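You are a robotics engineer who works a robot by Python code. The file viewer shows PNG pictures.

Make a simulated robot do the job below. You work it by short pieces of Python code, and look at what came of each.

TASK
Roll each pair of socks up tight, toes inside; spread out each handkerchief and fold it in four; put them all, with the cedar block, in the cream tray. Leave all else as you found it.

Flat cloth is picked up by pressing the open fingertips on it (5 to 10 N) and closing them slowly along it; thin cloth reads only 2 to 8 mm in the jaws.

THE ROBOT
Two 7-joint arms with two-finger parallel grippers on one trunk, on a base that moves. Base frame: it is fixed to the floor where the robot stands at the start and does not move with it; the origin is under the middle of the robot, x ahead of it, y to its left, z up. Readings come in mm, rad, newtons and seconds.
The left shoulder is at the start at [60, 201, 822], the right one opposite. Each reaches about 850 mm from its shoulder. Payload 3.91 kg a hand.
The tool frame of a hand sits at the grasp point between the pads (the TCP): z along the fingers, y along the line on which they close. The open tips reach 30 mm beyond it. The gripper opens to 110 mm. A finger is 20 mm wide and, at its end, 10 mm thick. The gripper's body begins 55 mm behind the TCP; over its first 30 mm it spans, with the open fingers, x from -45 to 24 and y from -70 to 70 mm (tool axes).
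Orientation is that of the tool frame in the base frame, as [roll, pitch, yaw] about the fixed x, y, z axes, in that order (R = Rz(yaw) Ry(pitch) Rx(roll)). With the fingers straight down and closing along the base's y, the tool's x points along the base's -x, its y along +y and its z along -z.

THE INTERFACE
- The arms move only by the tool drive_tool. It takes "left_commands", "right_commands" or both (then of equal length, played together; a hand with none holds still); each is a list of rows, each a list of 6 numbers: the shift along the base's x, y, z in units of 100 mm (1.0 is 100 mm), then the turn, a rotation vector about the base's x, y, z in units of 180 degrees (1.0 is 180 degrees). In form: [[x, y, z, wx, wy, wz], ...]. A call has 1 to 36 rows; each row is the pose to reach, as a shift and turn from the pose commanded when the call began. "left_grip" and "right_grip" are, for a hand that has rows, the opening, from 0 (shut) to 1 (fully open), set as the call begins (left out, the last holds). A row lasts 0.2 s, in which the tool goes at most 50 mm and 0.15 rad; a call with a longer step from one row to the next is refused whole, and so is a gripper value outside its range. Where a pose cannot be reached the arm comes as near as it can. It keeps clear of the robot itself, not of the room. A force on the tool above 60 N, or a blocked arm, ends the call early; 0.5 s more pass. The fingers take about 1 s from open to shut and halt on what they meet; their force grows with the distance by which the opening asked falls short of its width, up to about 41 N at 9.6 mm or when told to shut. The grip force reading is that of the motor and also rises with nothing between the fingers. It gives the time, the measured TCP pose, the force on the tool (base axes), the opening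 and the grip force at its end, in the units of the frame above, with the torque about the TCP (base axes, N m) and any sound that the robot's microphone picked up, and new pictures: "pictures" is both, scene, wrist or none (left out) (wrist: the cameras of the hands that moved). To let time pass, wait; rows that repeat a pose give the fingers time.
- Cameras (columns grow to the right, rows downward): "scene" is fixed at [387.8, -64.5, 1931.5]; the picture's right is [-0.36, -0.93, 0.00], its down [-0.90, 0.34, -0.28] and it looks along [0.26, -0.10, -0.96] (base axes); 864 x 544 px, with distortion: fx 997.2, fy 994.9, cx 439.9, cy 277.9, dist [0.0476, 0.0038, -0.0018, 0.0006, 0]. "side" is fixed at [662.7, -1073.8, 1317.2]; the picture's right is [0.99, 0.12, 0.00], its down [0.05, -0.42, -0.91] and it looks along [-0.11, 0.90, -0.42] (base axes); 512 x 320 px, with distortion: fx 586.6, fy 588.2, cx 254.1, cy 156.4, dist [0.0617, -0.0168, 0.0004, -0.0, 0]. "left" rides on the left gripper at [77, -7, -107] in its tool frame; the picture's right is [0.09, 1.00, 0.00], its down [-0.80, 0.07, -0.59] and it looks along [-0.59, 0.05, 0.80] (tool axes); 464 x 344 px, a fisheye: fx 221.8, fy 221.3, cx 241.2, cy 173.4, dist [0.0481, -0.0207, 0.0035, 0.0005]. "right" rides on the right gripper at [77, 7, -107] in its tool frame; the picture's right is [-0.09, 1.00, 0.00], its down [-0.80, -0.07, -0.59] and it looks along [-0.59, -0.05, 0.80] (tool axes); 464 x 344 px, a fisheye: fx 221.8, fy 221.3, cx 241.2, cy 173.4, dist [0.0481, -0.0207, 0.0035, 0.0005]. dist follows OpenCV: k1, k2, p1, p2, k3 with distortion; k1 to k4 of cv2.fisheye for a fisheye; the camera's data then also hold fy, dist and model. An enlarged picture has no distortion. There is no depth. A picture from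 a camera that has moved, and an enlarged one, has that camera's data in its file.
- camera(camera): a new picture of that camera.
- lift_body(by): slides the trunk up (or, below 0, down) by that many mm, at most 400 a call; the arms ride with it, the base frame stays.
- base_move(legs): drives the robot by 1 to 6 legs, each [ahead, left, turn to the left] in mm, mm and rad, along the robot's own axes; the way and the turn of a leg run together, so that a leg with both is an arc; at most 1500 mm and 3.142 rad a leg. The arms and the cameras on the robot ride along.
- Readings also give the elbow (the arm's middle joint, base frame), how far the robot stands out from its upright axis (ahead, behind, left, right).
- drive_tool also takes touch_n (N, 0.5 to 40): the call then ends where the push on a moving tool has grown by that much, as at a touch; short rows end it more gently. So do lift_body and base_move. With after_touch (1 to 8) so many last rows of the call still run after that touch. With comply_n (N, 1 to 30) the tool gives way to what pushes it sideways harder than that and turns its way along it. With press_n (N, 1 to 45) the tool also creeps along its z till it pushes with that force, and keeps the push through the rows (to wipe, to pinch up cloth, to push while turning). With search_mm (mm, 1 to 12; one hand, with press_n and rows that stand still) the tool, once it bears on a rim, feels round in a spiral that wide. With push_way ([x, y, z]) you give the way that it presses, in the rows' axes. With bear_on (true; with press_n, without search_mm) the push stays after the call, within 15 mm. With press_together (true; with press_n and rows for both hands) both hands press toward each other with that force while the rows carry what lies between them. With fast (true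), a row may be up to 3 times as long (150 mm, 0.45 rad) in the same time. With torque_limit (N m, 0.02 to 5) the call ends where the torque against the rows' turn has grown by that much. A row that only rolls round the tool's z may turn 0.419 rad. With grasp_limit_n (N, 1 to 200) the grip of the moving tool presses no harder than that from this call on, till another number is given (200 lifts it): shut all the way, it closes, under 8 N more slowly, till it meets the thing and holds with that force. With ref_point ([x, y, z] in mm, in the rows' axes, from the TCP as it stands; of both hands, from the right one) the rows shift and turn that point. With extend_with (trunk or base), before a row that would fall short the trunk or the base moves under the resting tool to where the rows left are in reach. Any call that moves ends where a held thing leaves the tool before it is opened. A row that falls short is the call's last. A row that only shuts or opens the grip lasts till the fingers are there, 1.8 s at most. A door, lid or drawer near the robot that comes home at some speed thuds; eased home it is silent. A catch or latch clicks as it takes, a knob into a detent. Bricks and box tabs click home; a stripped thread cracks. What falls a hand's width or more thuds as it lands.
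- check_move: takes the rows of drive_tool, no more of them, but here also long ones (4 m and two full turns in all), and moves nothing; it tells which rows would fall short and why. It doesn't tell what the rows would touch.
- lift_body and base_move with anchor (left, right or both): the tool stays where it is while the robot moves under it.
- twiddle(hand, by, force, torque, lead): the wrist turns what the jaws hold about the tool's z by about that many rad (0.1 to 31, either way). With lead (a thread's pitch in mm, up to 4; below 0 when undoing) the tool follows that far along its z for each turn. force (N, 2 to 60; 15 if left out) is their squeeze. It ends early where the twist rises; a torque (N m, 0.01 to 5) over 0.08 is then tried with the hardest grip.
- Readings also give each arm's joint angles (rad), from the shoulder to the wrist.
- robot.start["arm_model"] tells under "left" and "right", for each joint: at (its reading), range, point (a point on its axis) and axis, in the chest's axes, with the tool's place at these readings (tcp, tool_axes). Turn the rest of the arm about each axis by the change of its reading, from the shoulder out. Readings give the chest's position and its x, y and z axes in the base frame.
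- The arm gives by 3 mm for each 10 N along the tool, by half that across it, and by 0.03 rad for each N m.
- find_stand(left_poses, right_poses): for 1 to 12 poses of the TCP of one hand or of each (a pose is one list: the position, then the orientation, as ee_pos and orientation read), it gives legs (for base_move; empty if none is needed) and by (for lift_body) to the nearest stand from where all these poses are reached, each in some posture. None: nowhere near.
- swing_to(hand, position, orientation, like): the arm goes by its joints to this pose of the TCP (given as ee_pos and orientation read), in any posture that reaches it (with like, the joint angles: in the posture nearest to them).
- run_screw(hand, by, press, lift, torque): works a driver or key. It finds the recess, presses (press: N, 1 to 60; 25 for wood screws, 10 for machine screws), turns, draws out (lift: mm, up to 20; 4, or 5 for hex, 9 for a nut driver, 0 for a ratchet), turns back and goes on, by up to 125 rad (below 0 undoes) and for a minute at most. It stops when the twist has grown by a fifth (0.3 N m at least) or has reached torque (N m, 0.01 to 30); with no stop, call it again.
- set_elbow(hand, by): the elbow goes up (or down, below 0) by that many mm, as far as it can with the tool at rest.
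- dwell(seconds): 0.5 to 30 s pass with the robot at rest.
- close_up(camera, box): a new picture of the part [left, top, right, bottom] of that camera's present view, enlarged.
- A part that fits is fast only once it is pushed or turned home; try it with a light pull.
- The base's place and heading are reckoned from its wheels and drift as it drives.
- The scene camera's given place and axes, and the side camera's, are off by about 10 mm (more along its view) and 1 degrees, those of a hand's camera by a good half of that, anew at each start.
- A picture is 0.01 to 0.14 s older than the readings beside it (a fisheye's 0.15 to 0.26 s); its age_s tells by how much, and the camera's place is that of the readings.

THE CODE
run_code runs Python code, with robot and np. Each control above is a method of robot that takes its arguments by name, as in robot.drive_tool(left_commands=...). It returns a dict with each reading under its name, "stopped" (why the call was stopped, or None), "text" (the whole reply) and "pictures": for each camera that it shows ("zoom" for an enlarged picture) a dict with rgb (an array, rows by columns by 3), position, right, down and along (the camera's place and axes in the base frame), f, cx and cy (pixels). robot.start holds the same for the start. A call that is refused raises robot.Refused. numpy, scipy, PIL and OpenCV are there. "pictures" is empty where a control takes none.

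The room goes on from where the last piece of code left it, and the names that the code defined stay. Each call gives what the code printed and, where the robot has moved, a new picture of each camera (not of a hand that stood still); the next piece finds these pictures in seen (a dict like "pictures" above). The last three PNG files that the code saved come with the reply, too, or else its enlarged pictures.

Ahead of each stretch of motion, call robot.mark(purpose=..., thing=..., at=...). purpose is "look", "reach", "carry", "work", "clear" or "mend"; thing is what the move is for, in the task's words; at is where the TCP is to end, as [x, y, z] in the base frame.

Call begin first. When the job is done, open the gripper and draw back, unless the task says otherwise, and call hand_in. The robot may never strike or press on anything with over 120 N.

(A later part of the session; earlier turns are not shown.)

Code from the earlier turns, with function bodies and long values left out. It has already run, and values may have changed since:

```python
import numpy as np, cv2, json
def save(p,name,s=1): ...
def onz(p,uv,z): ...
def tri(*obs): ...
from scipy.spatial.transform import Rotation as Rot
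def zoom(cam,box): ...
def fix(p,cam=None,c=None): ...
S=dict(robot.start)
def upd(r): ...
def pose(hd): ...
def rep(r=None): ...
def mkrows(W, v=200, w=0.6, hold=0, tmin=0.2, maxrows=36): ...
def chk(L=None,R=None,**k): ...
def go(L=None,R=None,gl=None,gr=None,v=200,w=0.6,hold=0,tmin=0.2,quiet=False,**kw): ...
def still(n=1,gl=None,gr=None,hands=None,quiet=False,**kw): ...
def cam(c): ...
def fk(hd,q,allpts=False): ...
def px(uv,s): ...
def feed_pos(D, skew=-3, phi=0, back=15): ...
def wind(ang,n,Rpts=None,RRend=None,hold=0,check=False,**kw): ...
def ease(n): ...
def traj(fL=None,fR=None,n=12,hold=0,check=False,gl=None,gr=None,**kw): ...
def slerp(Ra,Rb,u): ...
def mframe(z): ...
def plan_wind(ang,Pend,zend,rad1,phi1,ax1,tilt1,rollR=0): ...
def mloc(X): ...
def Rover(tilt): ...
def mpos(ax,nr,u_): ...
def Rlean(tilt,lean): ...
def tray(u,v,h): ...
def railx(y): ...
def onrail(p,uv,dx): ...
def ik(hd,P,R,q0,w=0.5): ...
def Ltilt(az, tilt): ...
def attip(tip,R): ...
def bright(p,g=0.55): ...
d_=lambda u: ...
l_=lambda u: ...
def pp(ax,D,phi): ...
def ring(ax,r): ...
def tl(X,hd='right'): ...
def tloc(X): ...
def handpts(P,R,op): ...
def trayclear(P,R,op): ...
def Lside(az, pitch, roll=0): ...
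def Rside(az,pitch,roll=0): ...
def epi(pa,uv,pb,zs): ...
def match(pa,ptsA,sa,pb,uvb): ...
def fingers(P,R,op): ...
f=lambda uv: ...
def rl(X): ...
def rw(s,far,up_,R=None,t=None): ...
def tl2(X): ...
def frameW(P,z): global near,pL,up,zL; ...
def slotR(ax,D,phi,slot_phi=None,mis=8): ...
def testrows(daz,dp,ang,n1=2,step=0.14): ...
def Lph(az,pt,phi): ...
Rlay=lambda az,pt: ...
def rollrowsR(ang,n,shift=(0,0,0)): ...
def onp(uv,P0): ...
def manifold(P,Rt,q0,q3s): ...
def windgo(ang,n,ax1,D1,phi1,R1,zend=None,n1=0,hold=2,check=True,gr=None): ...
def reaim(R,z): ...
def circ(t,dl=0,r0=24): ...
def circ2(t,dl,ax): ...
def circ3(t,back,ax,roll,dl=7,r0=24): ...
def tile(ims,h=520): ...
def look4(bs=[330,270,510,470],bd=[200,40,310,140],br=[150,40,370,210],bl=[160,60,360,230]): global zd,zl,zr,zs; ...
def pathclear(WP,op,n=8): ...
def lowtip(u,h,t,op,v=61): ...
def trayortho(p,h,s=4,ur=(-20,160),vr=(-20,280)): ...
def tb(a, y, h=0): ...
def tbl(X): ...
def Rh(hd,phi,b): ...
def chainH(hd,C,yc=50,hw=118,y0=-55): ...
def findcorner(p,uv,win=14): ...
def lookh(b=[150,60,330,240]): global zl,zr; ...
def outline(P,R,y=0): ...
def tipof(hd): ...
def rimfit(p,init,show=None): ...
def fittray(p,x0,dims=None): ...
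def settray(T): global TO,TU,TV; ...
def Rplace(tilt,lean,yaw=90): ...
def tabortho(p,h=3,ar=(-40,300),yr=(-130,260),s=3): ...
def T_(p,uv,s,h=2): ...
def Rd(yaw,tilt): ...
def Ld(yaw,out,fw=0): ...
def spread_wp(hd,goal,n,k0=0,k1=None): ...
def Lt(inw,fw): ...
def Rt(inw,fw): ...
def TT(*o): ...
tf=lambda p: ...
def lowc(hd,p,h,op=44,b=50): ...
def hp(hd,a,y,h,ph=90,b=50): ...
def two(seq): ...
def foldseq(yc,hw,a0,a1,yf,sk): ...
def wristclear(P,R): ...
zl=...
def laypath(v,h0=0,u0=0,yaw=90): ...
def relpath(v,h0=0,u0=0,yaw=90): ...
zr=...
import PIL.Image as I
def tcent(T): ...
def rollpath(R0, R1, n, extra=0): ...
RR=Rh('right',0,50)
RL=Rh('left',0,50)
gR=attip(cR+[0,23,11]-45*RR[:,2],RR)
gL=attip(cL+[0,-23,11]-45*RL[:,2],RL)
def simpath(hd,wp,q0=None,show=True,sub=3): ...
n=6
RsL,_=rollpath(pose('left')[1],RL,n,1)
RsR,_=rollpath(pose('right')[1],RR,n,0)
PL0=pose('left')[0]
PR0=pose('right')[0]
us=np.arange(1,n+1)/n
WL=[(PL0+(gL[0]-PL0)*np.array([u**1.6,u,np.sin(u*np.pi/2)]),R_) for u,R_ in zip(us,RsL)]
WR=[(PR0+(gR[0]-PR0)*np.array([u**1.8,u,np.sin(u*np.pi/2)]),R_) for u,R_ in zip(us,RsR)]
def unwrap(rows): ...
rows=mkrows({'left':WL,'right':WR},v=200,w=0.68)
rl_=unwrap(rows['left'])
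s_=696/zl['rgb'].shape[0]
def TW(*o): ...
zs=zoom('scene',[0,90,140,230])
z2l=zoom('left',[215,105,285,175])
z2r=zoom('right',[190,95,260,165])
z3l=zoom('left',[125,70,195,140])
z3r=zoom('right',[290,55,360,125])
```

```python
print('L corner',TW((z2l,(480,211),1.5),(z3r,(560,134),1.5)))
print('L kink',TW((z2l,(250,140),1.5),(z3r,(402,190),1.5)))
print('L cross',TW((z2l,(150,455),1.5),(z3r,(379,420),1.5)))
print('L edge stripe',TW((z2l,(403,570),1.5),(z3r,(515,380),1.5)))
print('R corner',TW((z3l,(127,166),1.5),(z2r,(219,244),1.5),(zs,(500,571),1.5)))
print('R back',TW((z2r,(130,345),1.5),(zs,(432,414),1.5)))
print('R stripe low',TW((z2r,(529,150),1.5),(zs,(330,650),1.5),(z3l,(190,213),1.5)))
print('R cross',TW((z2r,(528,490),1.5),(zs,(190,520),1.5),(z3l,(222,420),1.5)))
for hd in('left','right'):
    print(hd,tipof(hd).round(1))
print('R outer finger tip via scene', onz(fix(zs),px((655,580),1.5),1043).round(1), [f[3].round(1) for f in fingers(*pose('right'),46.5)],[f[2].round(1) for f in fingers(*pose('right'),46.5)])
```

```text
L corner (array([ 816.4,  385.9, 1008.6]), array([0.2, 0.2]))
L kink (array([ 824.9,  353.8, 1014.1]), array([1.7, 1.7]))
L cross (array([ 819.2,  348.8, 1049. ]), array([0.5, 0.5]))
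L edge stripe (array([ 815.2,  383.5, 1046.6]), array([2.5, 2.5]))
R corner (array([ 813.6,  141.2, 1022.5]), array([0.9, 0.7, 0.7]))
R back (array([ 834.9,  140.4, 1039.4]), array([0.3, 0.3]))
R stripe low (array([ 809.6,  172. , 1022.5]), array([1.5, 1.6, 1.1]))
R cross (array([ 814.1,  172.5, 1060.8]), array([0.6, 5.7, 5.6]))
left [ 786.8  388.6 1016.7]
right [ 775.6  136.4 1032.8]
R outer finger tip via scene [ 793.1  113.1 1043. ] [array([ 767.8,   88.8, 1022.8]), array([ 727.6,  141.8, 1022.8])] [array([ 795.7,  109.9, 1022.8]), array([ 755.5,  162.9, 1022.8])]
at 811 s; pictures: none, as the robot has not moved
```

```python
gR=attip([812,163,1032],RR); gL=attip([819.5,363.5,1020.5],RL)
print(tbl(tipof('left')),tbl([812,163,1032]),tbl([819.5,363.5,1020.5]))
yc=118
TK=two([(350,282,108,270,20,44),(290,280,112,298,45,34),(220,276,113,312,68,25)])
LD=two([(a,y,113,h,ph,b) for a,y,h,ph,b in [(235,190,305,72,25),(275,yc,292,75,25),(292,yc,262,82,25),(262,yc,228,92,27),(212,yc,193,102,30),(140,yc,125,110,34),(70,yc,58,106,39),(20,yc,21,96,44),(-16,yc,12,90,45)]])
FD=two(foldseq(yc,107,-17,234,yc,0))
def chkw(L=None,R=None):
    a={}
    for hd,w in(('left',L),('right',R)):
        if not w: continue
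        P0,R0=pose(hd); a[hd+'_commands']=unwrap(np.array([np.r_[(P-P0)/100,Rot.from_matrix(R_@R0.T).as_rotvec()/np.pi] for P,R_ in w])).tolist()
    r=robot.check_move(**a); print(r['text'][:1500])
chkw([gL]+TK['L']+LD['L']+FD['L'],[gR]+TK['R']+LD['R']+FD['R'])
_=simpath('right',[gR]+TK['R']+LD['R']+FD['R'])
```

```text
[359. 407. 250.] [395. 183. 265.] [393. 384. 254.]
left hand would fall short: row 4 (row 4: joint 6 at its end (1 is at the shoulder); short by 14.0 mm and 0.105 rad; another posture of the arm reaches the last pose; with extend_with the robot looks for a place from which the rows are in reach)
r [-0.7   0.67 -0.35  1.35  2.39  0.34 -2.53] 0.0 elbow [ 354. -108. 1118.] wrist [ 629.   24. 1032.]
r [-0.02  0.63  0.79  1.33  2.31 -0.28 -2.73] 0.0 elbow [ 394. -235. 1080.] wrist [ 608.   -2. 1092.]
r [ 0.11  0.67  1.11  1.18  2.66 -0.75 -2.8 ] 0.0 elbow [ 402. -256. 1064.] wrist [ 606.  -33. 1156.]
r [ 0.23  0.68  1.32  1.22  2.81 -0.92 -2.55] 0.0 elbow [ 403. -280. 1052.] wrist [ 589.  -55. 1169.]
r [ 0.47  0.73  1.51  1.2   2.81 -1.1  -2.58] 0.0 elbow [ 395. -327. 1024.] wrist [ 606. -142. 1164.]
r [ 0.54  0.8   1.53  1.03  2.81 -1.3  -2.67] 0.0 elbow [ 404. -342. 1000.] wrist [ 647. -216. 1153.]
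r [ 0.5   0.87  1.48  0.97  2.81 -1.35 -2.63] 0.0 elbow [ 422. -335.  985.] wrist [ 676. -217. 1125.]
r [ 0.59  0.89  1.52  1.12  2.81 -1.34 -2.47] 0.0 elbow [ 413. -354.  973.] wrist [ 663. -213. 1099.]
r [ 0.7   0.9   1.59  1.33  2.81 -1.33 -2.29] 0.0 elbow [ 397. -378.  960.] wrist [ 634. -206. 1072.]
r [ 0.88  0.93  1.64  1.67  2.81 -1.22 -2.18] 0.0 elbow [ 367. -411.  941.] wrist [ 582. -195. 1013.]
r [ 1.06  0.91  1.67  2.01  2.73 -1.05 -2.19] 0.0 elbow [ 326. -434.  939.] wrist [ 509. -179.  964.]
r [ 1.19  0.82  1.77  2.27  2.62 -0.88 -2.17] 0.0 elbow [ 287. -439.  960.] wrist [ 437. -162.  947.]
r [ 1.32  0.78  1.92  2.43  2.57 -0.78 -2.12] 0.0 elbow [ 255. -443.  970.] wrist [ 384. -157.  942.]
r [ 1.15  0.86  1.75  2.24  2.74 -0.95 -2.09] 0.0 elbow [ 299. -440.  949.] wrist [ 446. -162.  947.]
r [ 1.06  1.18  1.71  2.    2.81 -1.11 -1.56] 0.0 elbow [ 348. -445.  851.] wrist [ 526. -196.  923.]
r [ 1.17  1.08  1.72  2.05  2.81 -0.77 -0.86] 0.0 elbow [ 310. -458.  878.] wrist [ 506. -215.  928.]
r [ 1.15  0.84  1.56  2.08  2.81 -0.46 -0.25] 0.0 elbow [ 298. -437.  957.] wrist [ 503. -197.  930.]
r [ 0.91  0.71  1.28  1.92  2.81 -0.52  0.12] 0.0 elbow [ 331. -396. 1002.] wrist [ 549. -178.  933.]
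r [ 0.71  0.68  1.1   1.79  2.79 -0.65  0.28] 0.0 elbow [ 357. -366. 1020.] wrist [ 584. -161.  942.]
at 811 s; pictures: scene, side
```

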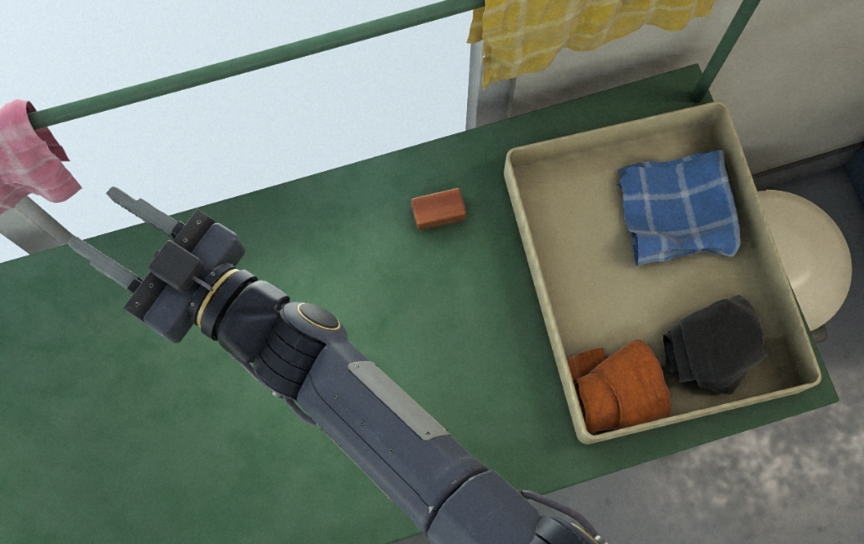

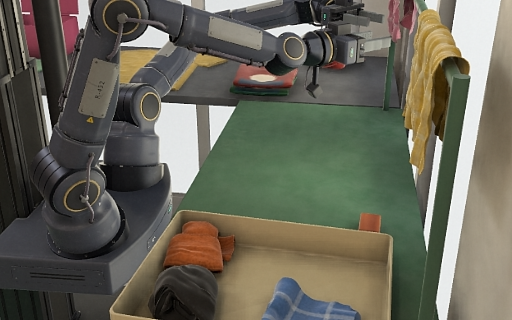

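```python
def two2(seq):
    out=dict(L=[],R=[])
    for a,y,hw,h,ph,bl,br in seq:
        out['L'].append(attip(tb(a,y+hw,h),Rh('left',ph,bl))); out['R'].append(attip(tb(a,y-hw,h),Rh('right',ph,br)))
    return out
TK=two2([(350,282,108,270,15,48,36),(290,278,112,296,38,45,28),(220,265,113,308,58,42,25)])
LD=two2([(225,190,113,305,68,32,25)]+[(a,yc,113,h,ph,b,b) for a,h,ph,b in [(275,292,75,25),(292,262,82,25),(262,228,92,27),(212,193,102,30),(140,125,110,34),(70,58,106,39),(20,21,96,44),(-16,12,90,45)]])
def dense(hd,wp,sub=3):
    P0,R0=pose(hd); out=[]
    for P,R in wp:
        rv=Rot.from_matrix(R@R0.T).as_rotvec()
        for u in np.arange(1,sub+1)/sub: out.append((P0+(P-P0)*u,Rot.from_rotvec(rv*u).as_matrix()@R0))
        P0,R0=P,R
    return out
chkw([gL]+TK['L']+LD['L']+FD['L'],[gR]+TK['R']+LD['R']+FD['R'])
P_,R_=LD['R'][1]
for sg in(1,-1):
    chkw(None,dense('right',[gR]+TK['R']+LD['R'][:2],3)+[(P_,R_@Rot.from_rotvec([0,0,sg*k*0.4]).as_matrix()) for k in range(1,13)])
```

```text
every row is in reach
right hand would fall short: row 27, 28, 29, 30 (row 27: joint 7 at its end (1 is at the shoulder); short by 1.0 mm and 0.471 rad; another posture of the arm reaches the last pose; with extend_with the robot looks for a place from which the rows are in reach)
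right hand would fall short: row 28, 29, 30 (row 28: joint 3, 7 at its end (1 is at the shoulder); short by 1.0 mm and 0.14 rad; another posture of the arm reaches the last pose; with extend_with the robot looks for a place from which the rows are in reach)
at 811 s; pictures: scene, side
```

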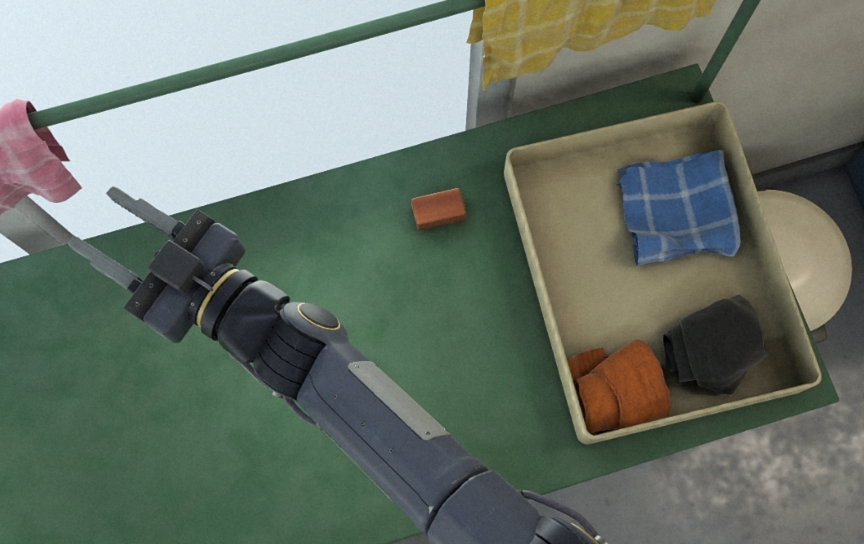

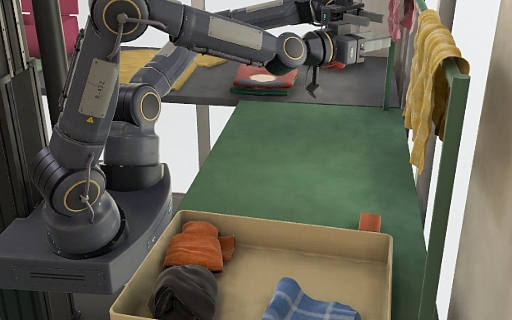

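```python
robot.mark(purpose='reach',thing='pink handkerchief',at=gR[0].round().tolist())
go(L=[gL],R=[gR],v=60)
lookh([170,80,300,210]); zs=zoom('scene',[0,110,140,250]); save(tile([zs['rgb']],700),'b.png')
```

```text
t=812.3 stop=None
 L p=[797.6, 383.6, 1020.2] z=[0.73, -0.68, -0.0] x=[-0.0, 0.0, -1.0] F=[1.3, 0.8, -0.4] open=45.9 gf=0.1 q=[0.96, 0.88, 1.42, 1.05, 0.05, 0.75, -1.22]
 R p=[788.3, 144.0, 1031.9] z=[0.8, 0.61, 0.0] x=[0.0, -0.0, -1.0] F=[-0.6, -0.5, -2.4] open=46.5 gf=0.0 q=[-0.75, 0.67, -0.43, 1.36, 2.38, 0.36, -2.48]
at 812 s; pictures: scene, right, left, side, a.png, b.png
```

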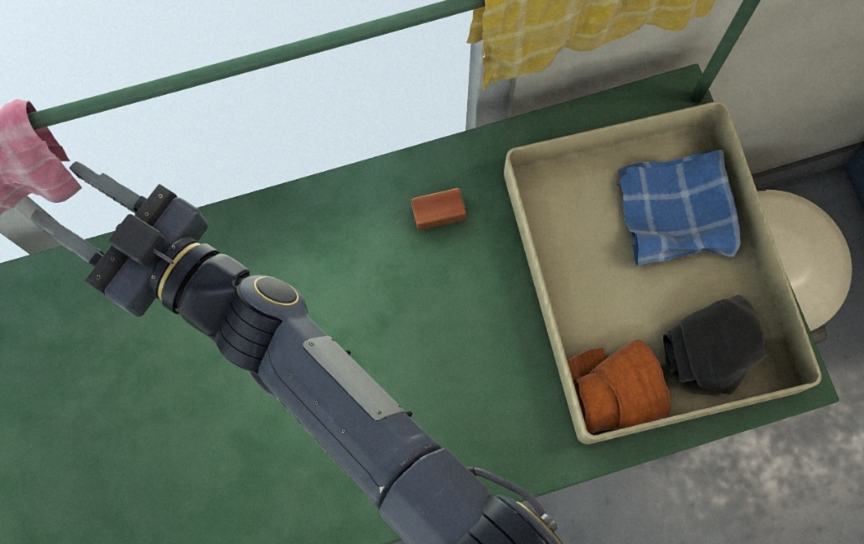

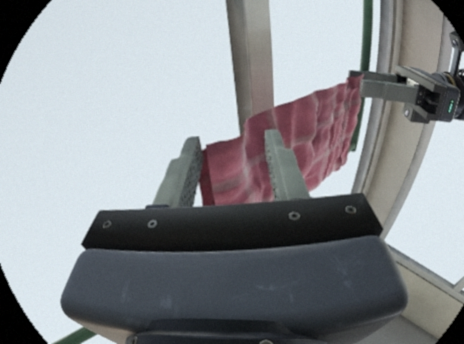

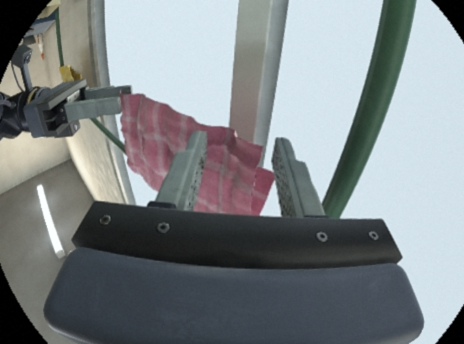

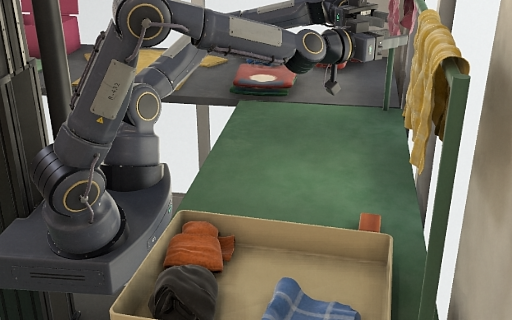

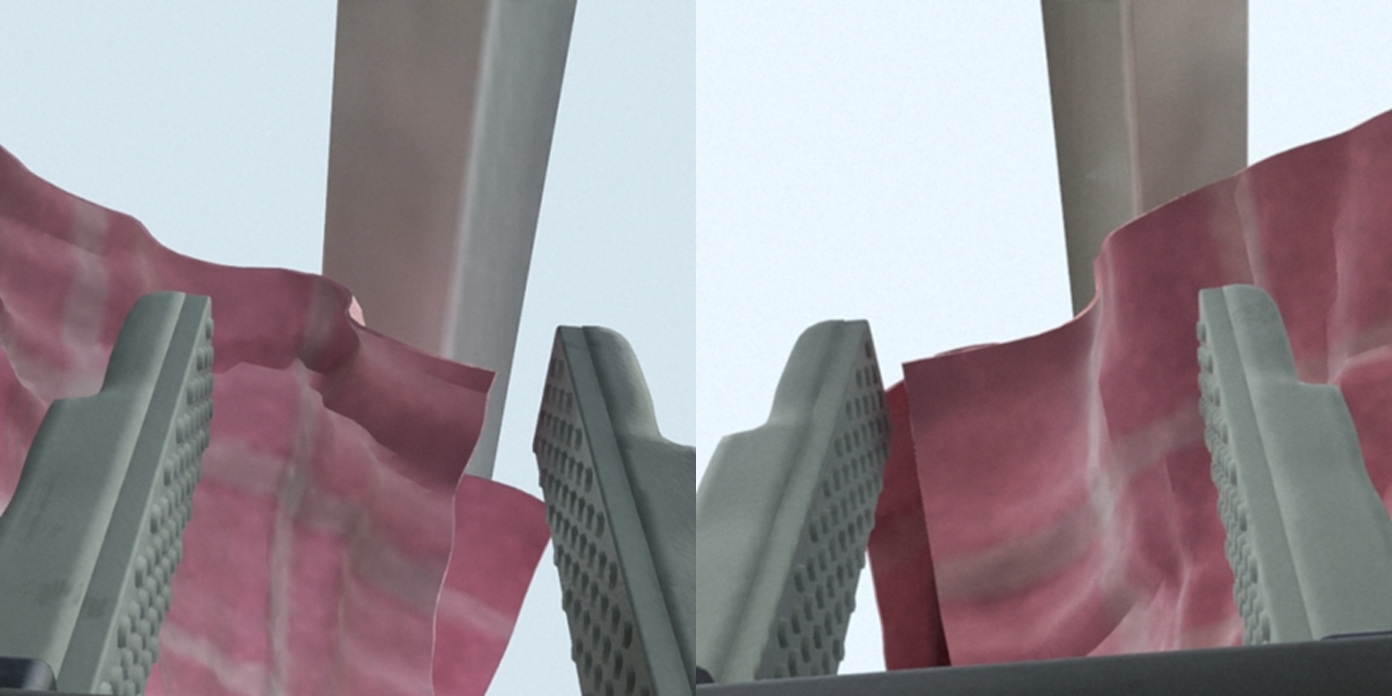

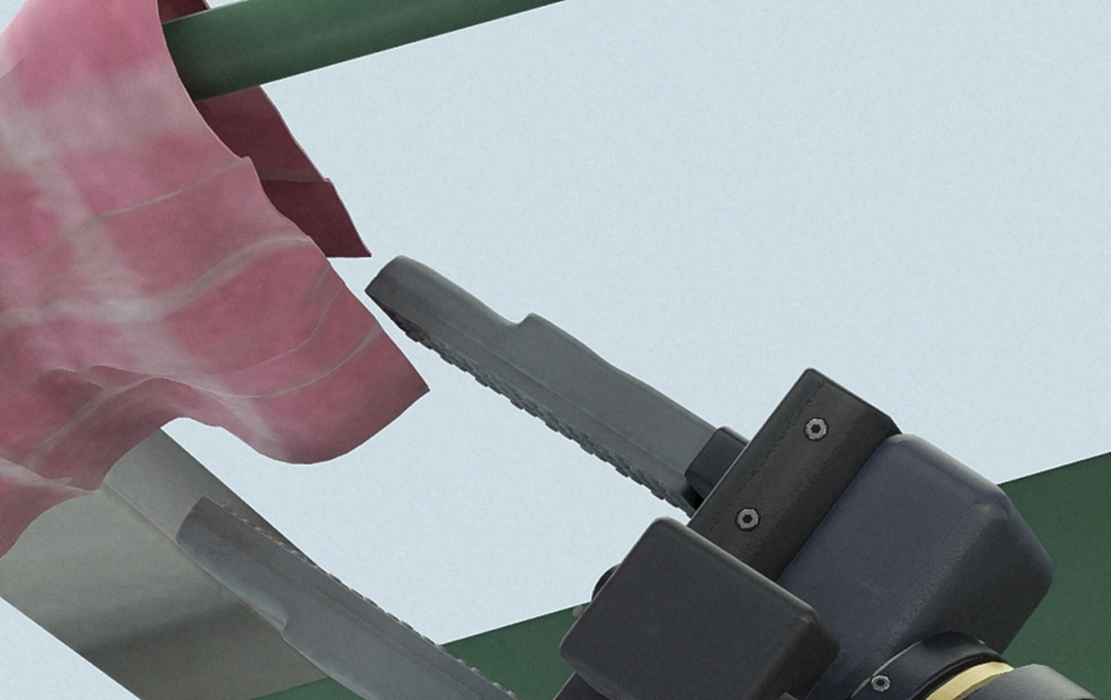

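```python
still(1,gl=0,gr=0)
lookh([170,80,300,210]); zs=zoom('scene',[0,110,140,250]); save(tile([zs['rgb']],700),'b.png')
```

```text
t=813.4 stop=None
 L p=[796.9, 383.7, 1020.4] z=[0.73, -0.68, -0.0] x=[-0.0, 0.0, -1.0] F=[1.6, 0.7, -0.4] open=1.7 gf=40.5 q=[0.96, 0.88, 1.42, 1.06, 0.05, 0.75, -1.22]
 R p=[788.2, 144.9, 1032.0] z=[0.8, 0.6, -0.0] x=[-0.0, -0.0, -1.0] F=[-0.7, -0.5, -2.4] open=1.7 gf=41.4 q=[-0.75, 0.67, -0.42, 1.36, 2.38, 0.36, -2.48]
at 813 s; pictures: scene, right, left, side, a.png, b.png
```

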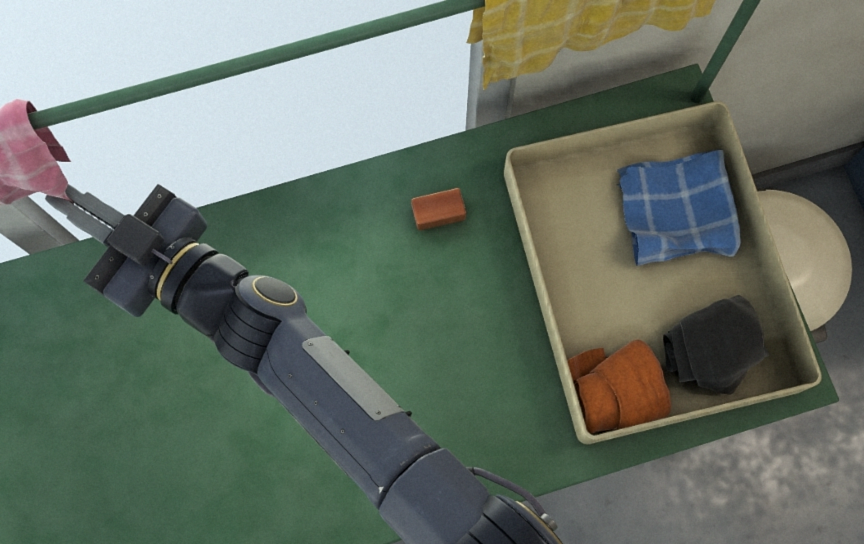

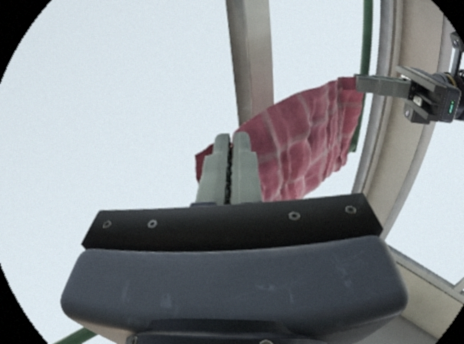

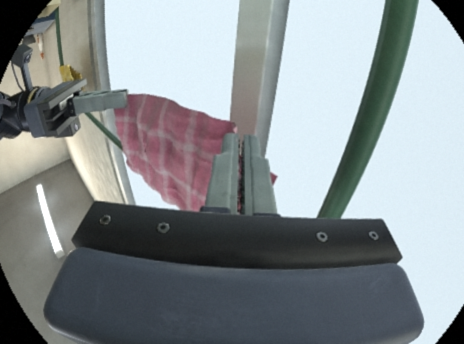

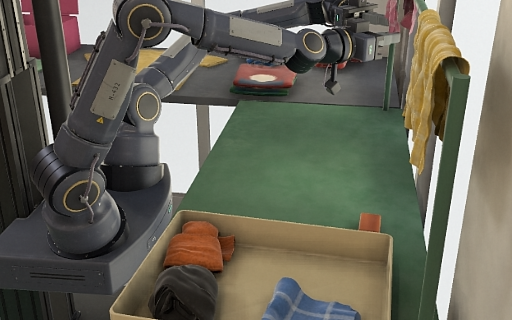

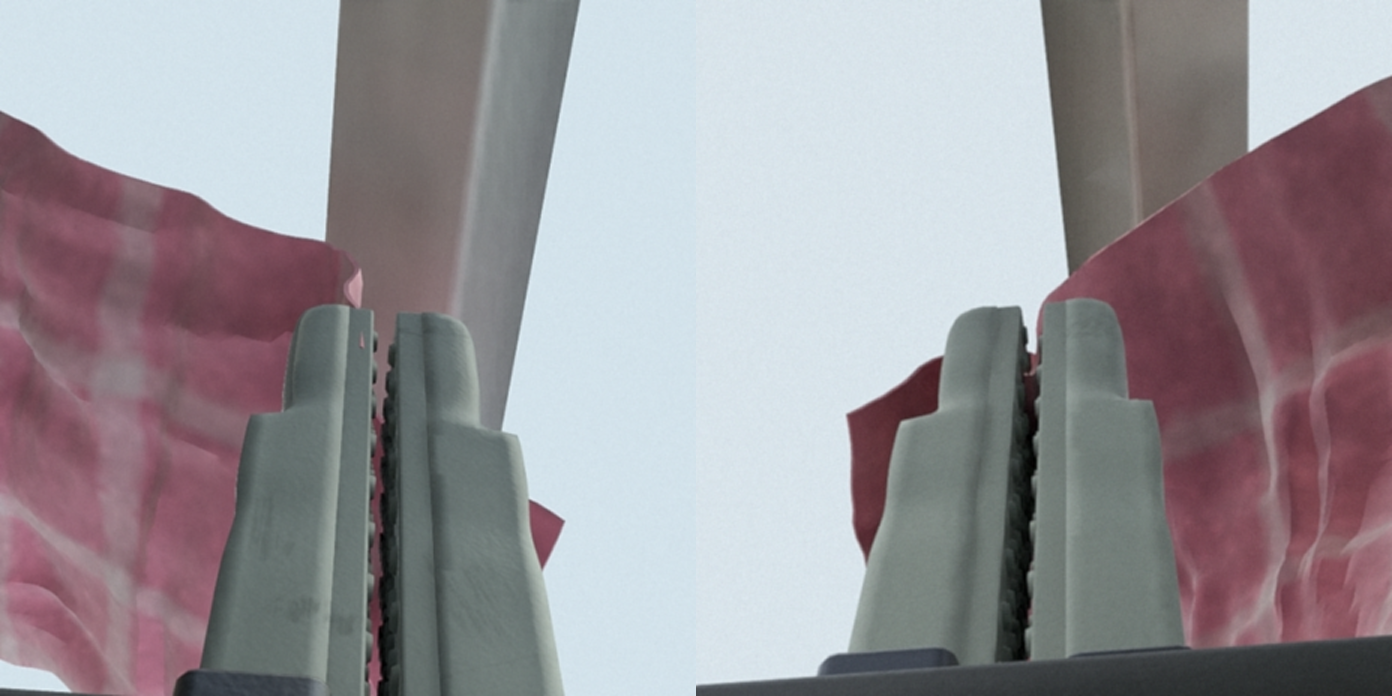

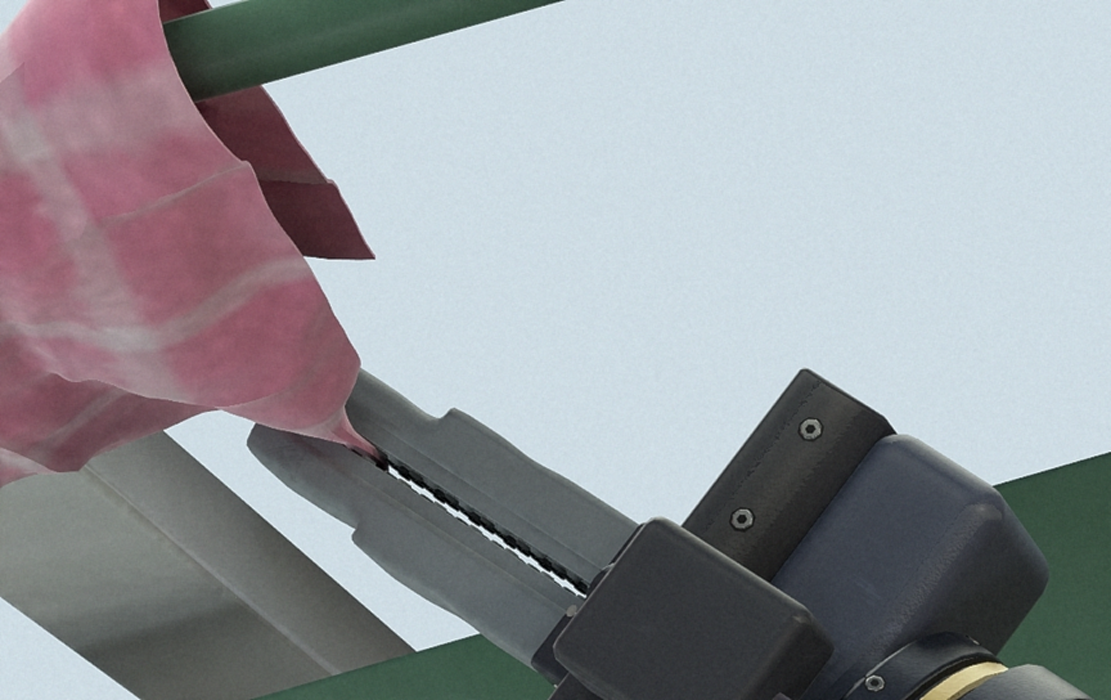

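```python
z3r=zoom('right',[325,55,395,125]); z3l=zoom('left',[85,70,155,140])
save(tile([z3r['rgb'],z3l['rgb']],696),'a.png')
```

```text
at 813 s; pictures: a.png
```

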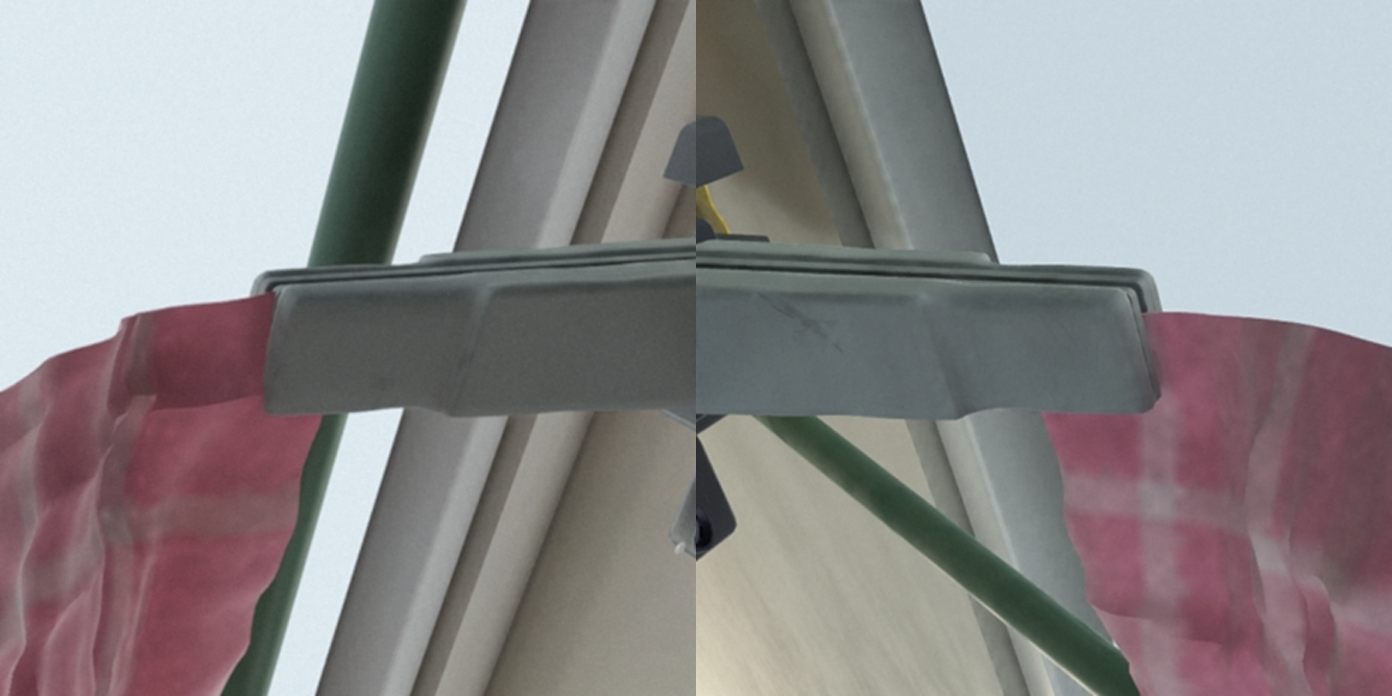

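```python
TK=two2([(350,283,108,270,15,48,36),(290,279,113,296,38,45,28),(220,266,115,308,58,42,25)])
robot.mark(purpose='carry',thing='pink handkerchief',at=TK['R'][-1][0].round().tolist())
go(**TK,v=90)
look4() if False else None
zs=zoom('side',[200,0,460,200]); save(tile([zs['rgb']],800),'a.png')
```

```text
t=816.4 stop=None
 L p=[637.2, 390.2, 1093.2] z=[0.31, -0.76, -0.57] x=[-0.85, 0.05, -0.53] F=[0.8, -4.4, -0.2] open=1.7 gf=40.7 q=[0.78, 0.51, 1.08, 0.66, 0.04, 1.78, -0.22]
 R p=[625.7, 114.6, 1084.9] z=[0.26, 0.89, -0.36] x=[-0.85, 0.04, -0.53] F=[-0.6, 5.1, -1.2] open=1.7 gf=41.4 q=[-0.76, 0.35, -0.42, 1.34, 0.91, 0.99, -0.3]
at 817 s; pictures: scene, right, left, side, a.png
```

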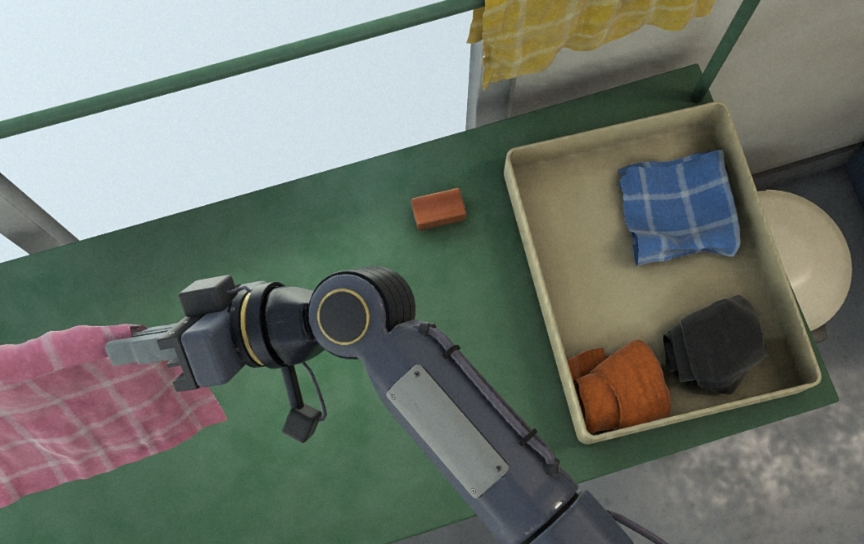

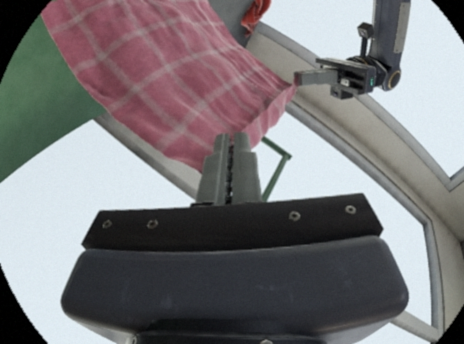

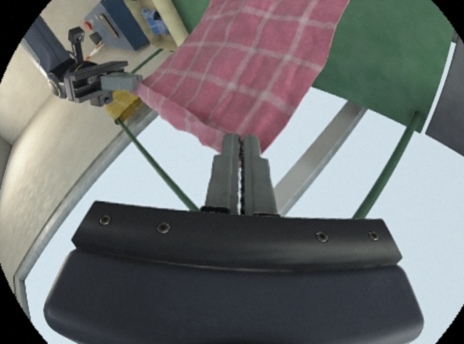

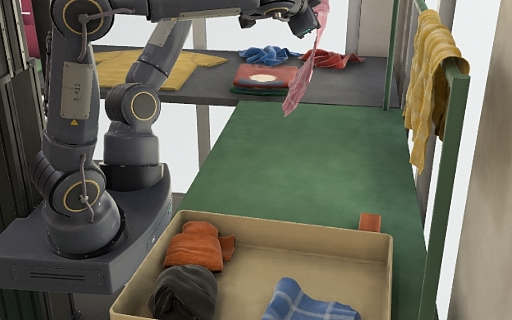

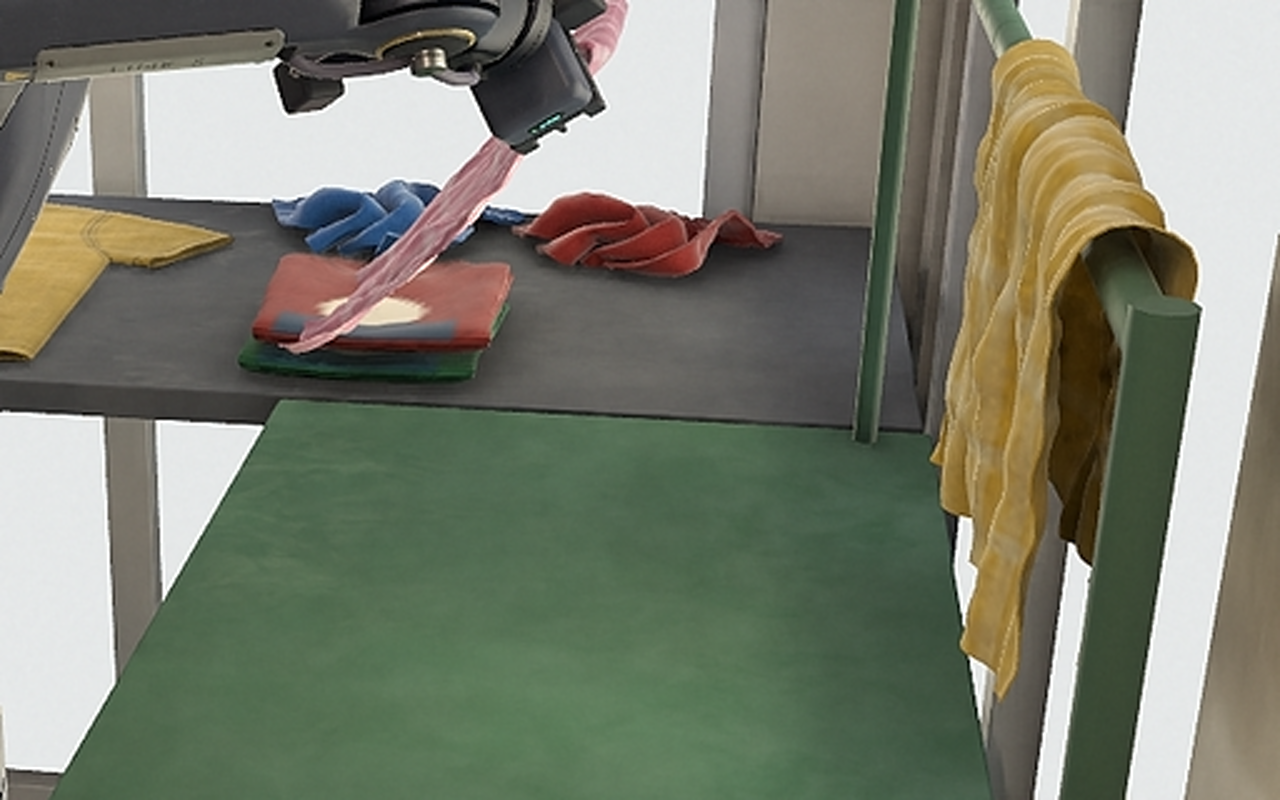

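```python
yc=118
W1=two2([(228,232,111,307,62,38,25),(250,165,111,300,70,30,25),(275,yc,111,292,75,25,25)])
robot.mark(purpose='carry',thing='pink handkerchief',at=W1['R'][-1][0].round().tolist())
go(**W1,v=110)
```

```text
t=819.4 stop=None
 L p=[692.1, 243.1, 1070.8] z=[0.07, -0.91, -0.41] x=[-0.97, 0.04, -0.26] F=[1.0, -1.9, -0.5] open=1.7 gf=41.7 q=[0.46, 0.71, 1.05, 0.69, 0.1, 1.65, 0.14]
 R p=[680.1, -36.2, 1071.2] z=[0.16, 0.9, -0.41] x=[-0.96, 0.06, -0.26] F=[-0.9, 2.2, -1.3] open=1.7 gf=40.6 q=[-0.39, 0.47, -0.52, 1.03, 1.02, 1.52, -0.16]
at 820 s; pictures: scene, right, left, side
```

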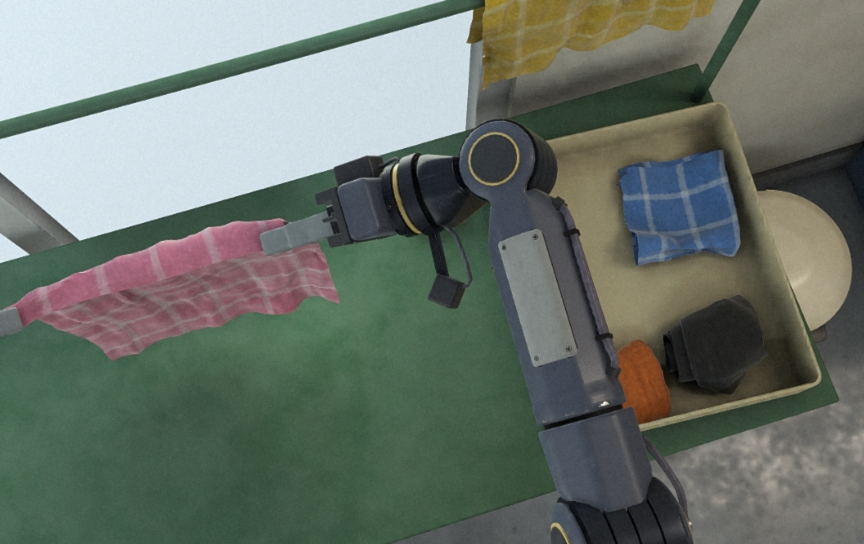

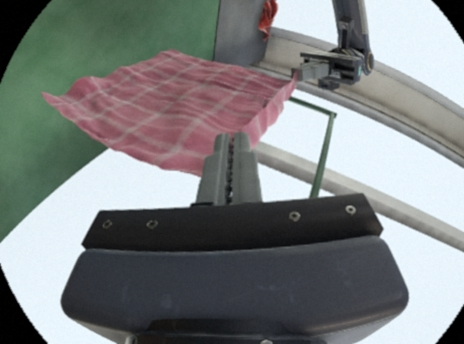

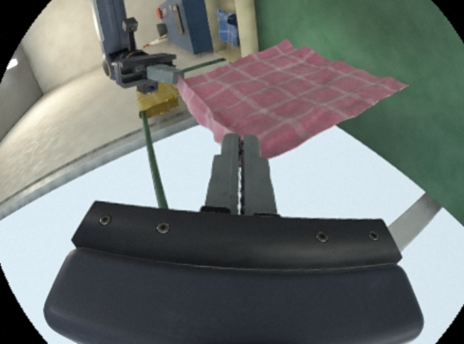

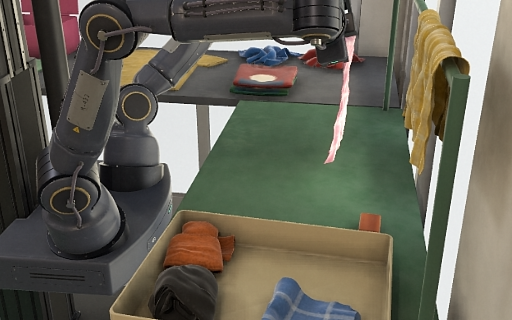

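```python
pl=cam('left'); pr=cam('right'); p=cam('scene'); ps=cam('side')
save(tile([pl['rgb'][:200],pr['rgb'][:200]],340),'a.png') if False else None
I.fromarray(np.vstack([cv2.resize(pl['rgb'][:190],None,fx=3,fy=3,interpolation=cv2.INTER_CUBIC),cv2.resize(pr['rgb'][:190],None,fx=3,fy=3,interpolation=cv2.INTER_CUBIC)]).astype(np.uint8)).save('a.png')
zs=zoom('scene',[0,180,380,420]); save(tile([zs['rgb']],816),'b.png'); print(S['clock'])
```

```text
819.4
at 821 s; pictures: a.png, b.png
```

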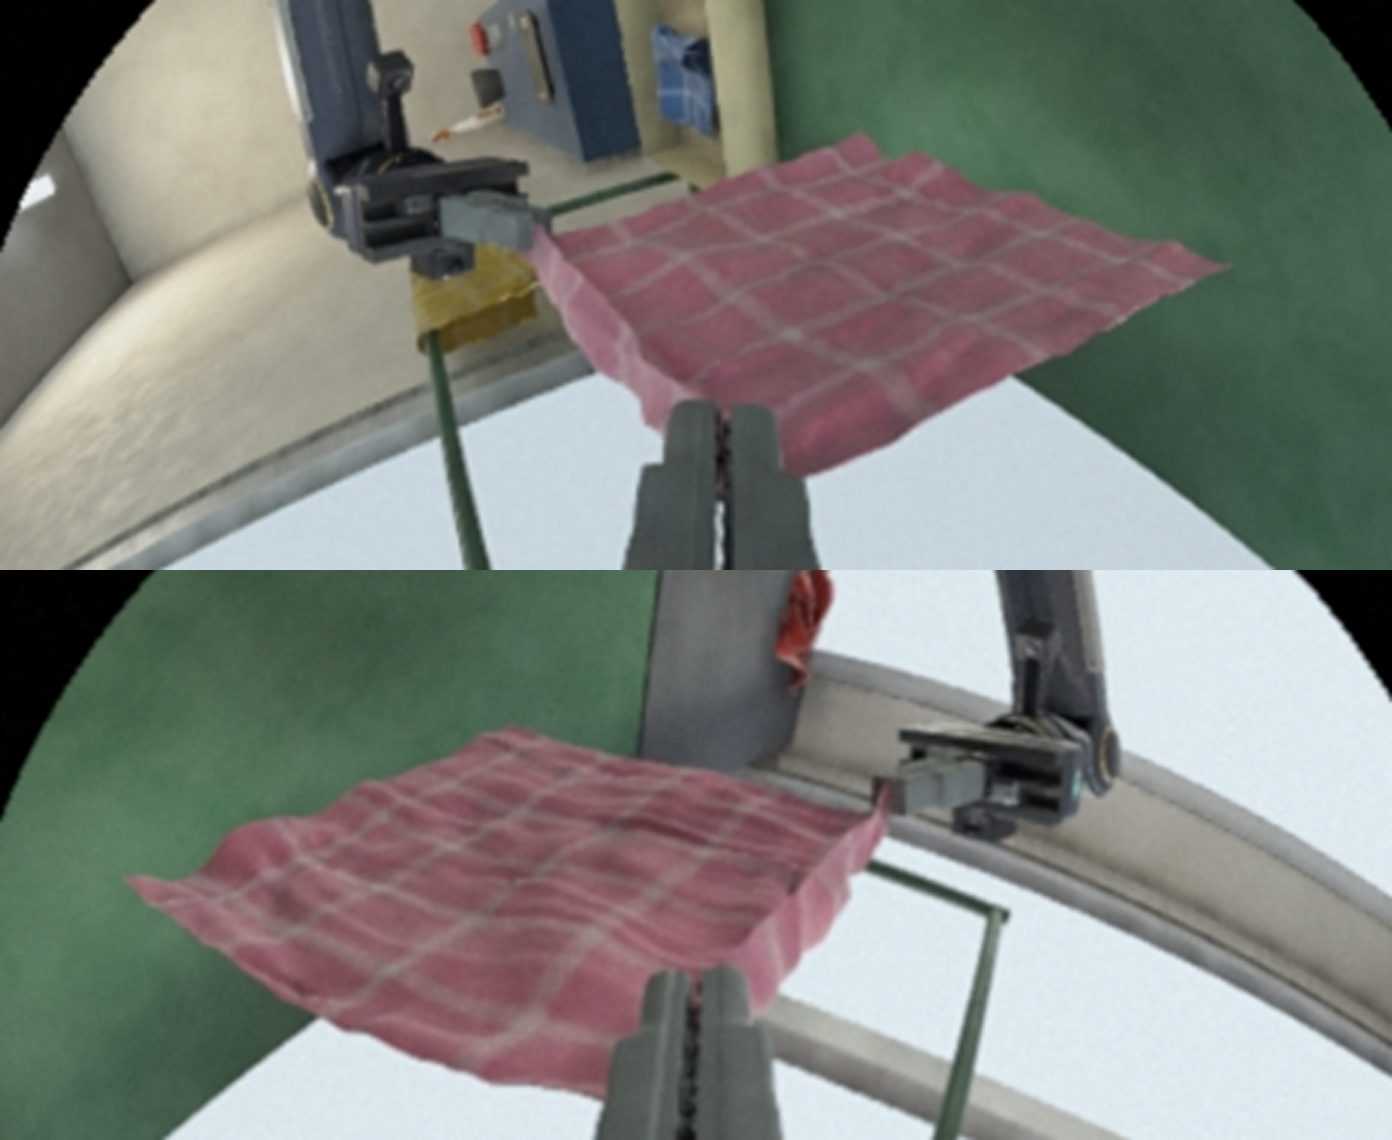

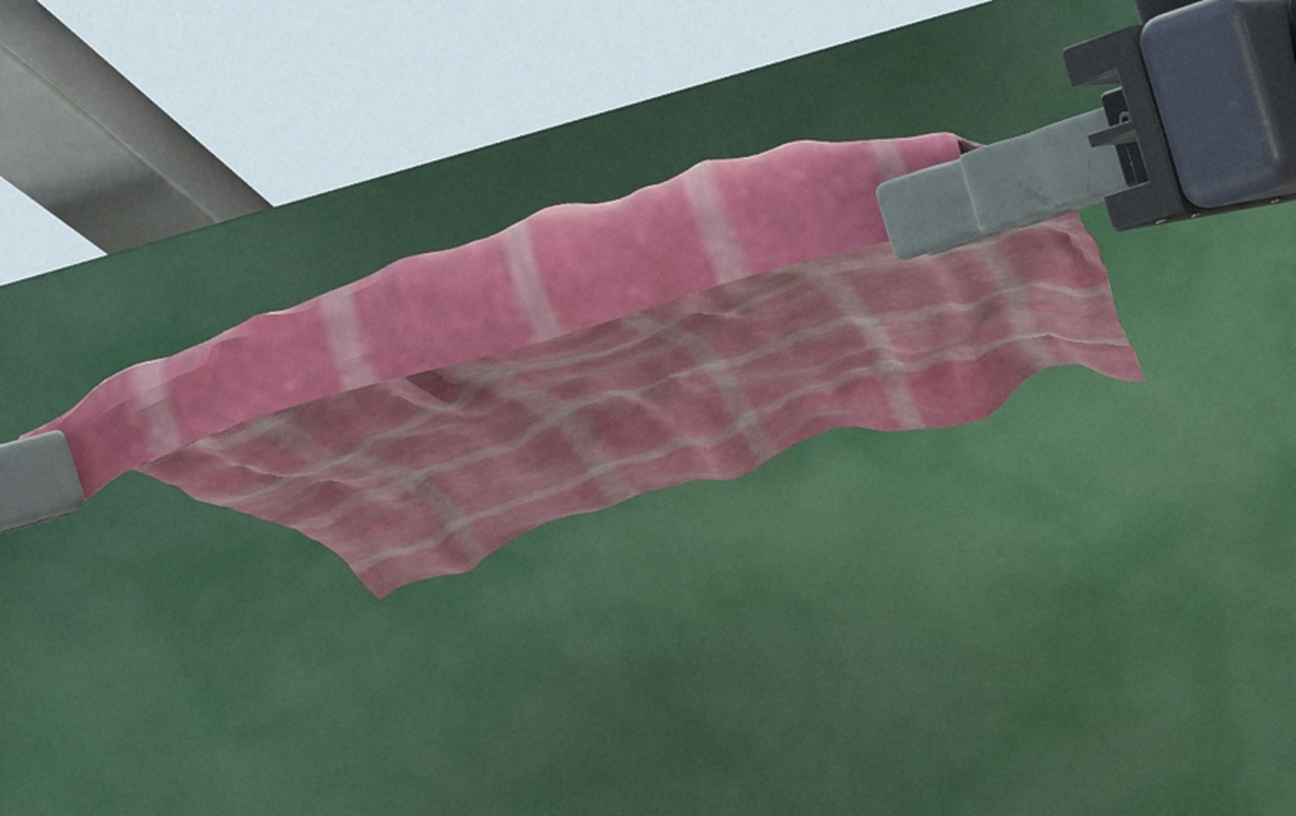

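```python
a_=TT((pl,(863,133),3),(pr,(128,880-570),3),(zs,(1143,381),1.5)); b_=TT((pl,(1232,267),3),(pr,(512,727-570),3),(zs,(380,599),1.5))
print(a_,b_,np.linalg.norm(a_[0]-b_[0]))
print([T_(zs,uv,1.5,292) for uv in[(170,450),(360,385),(548,335),(733,280)]])
```

```text
(array([280., -37.,  61.]), [1.4, 1.6, 0.8]) (array([287., 224.,  49.]), [0.2, 0.5, 0.5]) 261.36947029062134
[array([274., 204., 292.]), array([277., 153., 292.]), array([275., 103., 292.]), array([275.,  52., 292.])]
at 821 s; pictures: none, as the robot has not moved
```

```python
yc=122
LD=two([(a,y,hw,h,ph,b) for a,y,hw,h,ph,b in [(292,120,110,262,82,25),(262,yc,110,228,92,27),(212,yc,110,193,102,30),(140,yc,110,125,110,34),(70,yc,110,58,106,39),(20,yc,110,21,96,44),(-16,yc,110,12,90,45)]])
print([wristclear(*w) for w in LD['R']])
chk(**LD,v=110)
robot.mark(purpose='work',thing='spread out pink handkerchief',at=LD['R'][-1][0].round().tolist())
go(**LD,v=[80,90,110,120,120,100,70])
p=cam('scene'); save(tabortho(p,3,(-60,300),(-60,300),3),'a.png')
```

```text
[240, 217, 192, 140, 103, 93, 100]
21 rows: every row is in reach
t=827.2 stop=None
 L p=[406.0, 254.8, 799.0] z=[-0.04, -0.71, -0.71] x=[-1.0, 0.06, 0.0] F=[1.0, -0.6, -0.7] open=1.7 gf=40.4 q=[1.58, -0.15, 1.1, 2.22, 0.51, 1.3, -0.77]
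 R p=[390.8, -8.4, 800.6] z=[0.04, 0.7, -0.71] x=[-1.0, 0.06, -0.0] F=[-0.9, 0.7, -0.6] open=1.7 gf=41.0 q=[-0.69, -0.11, -0.47, 2.44, 0.55, 0.74, -0.13]
at 827 s; pictures: scene, right, left, side, a.png
```

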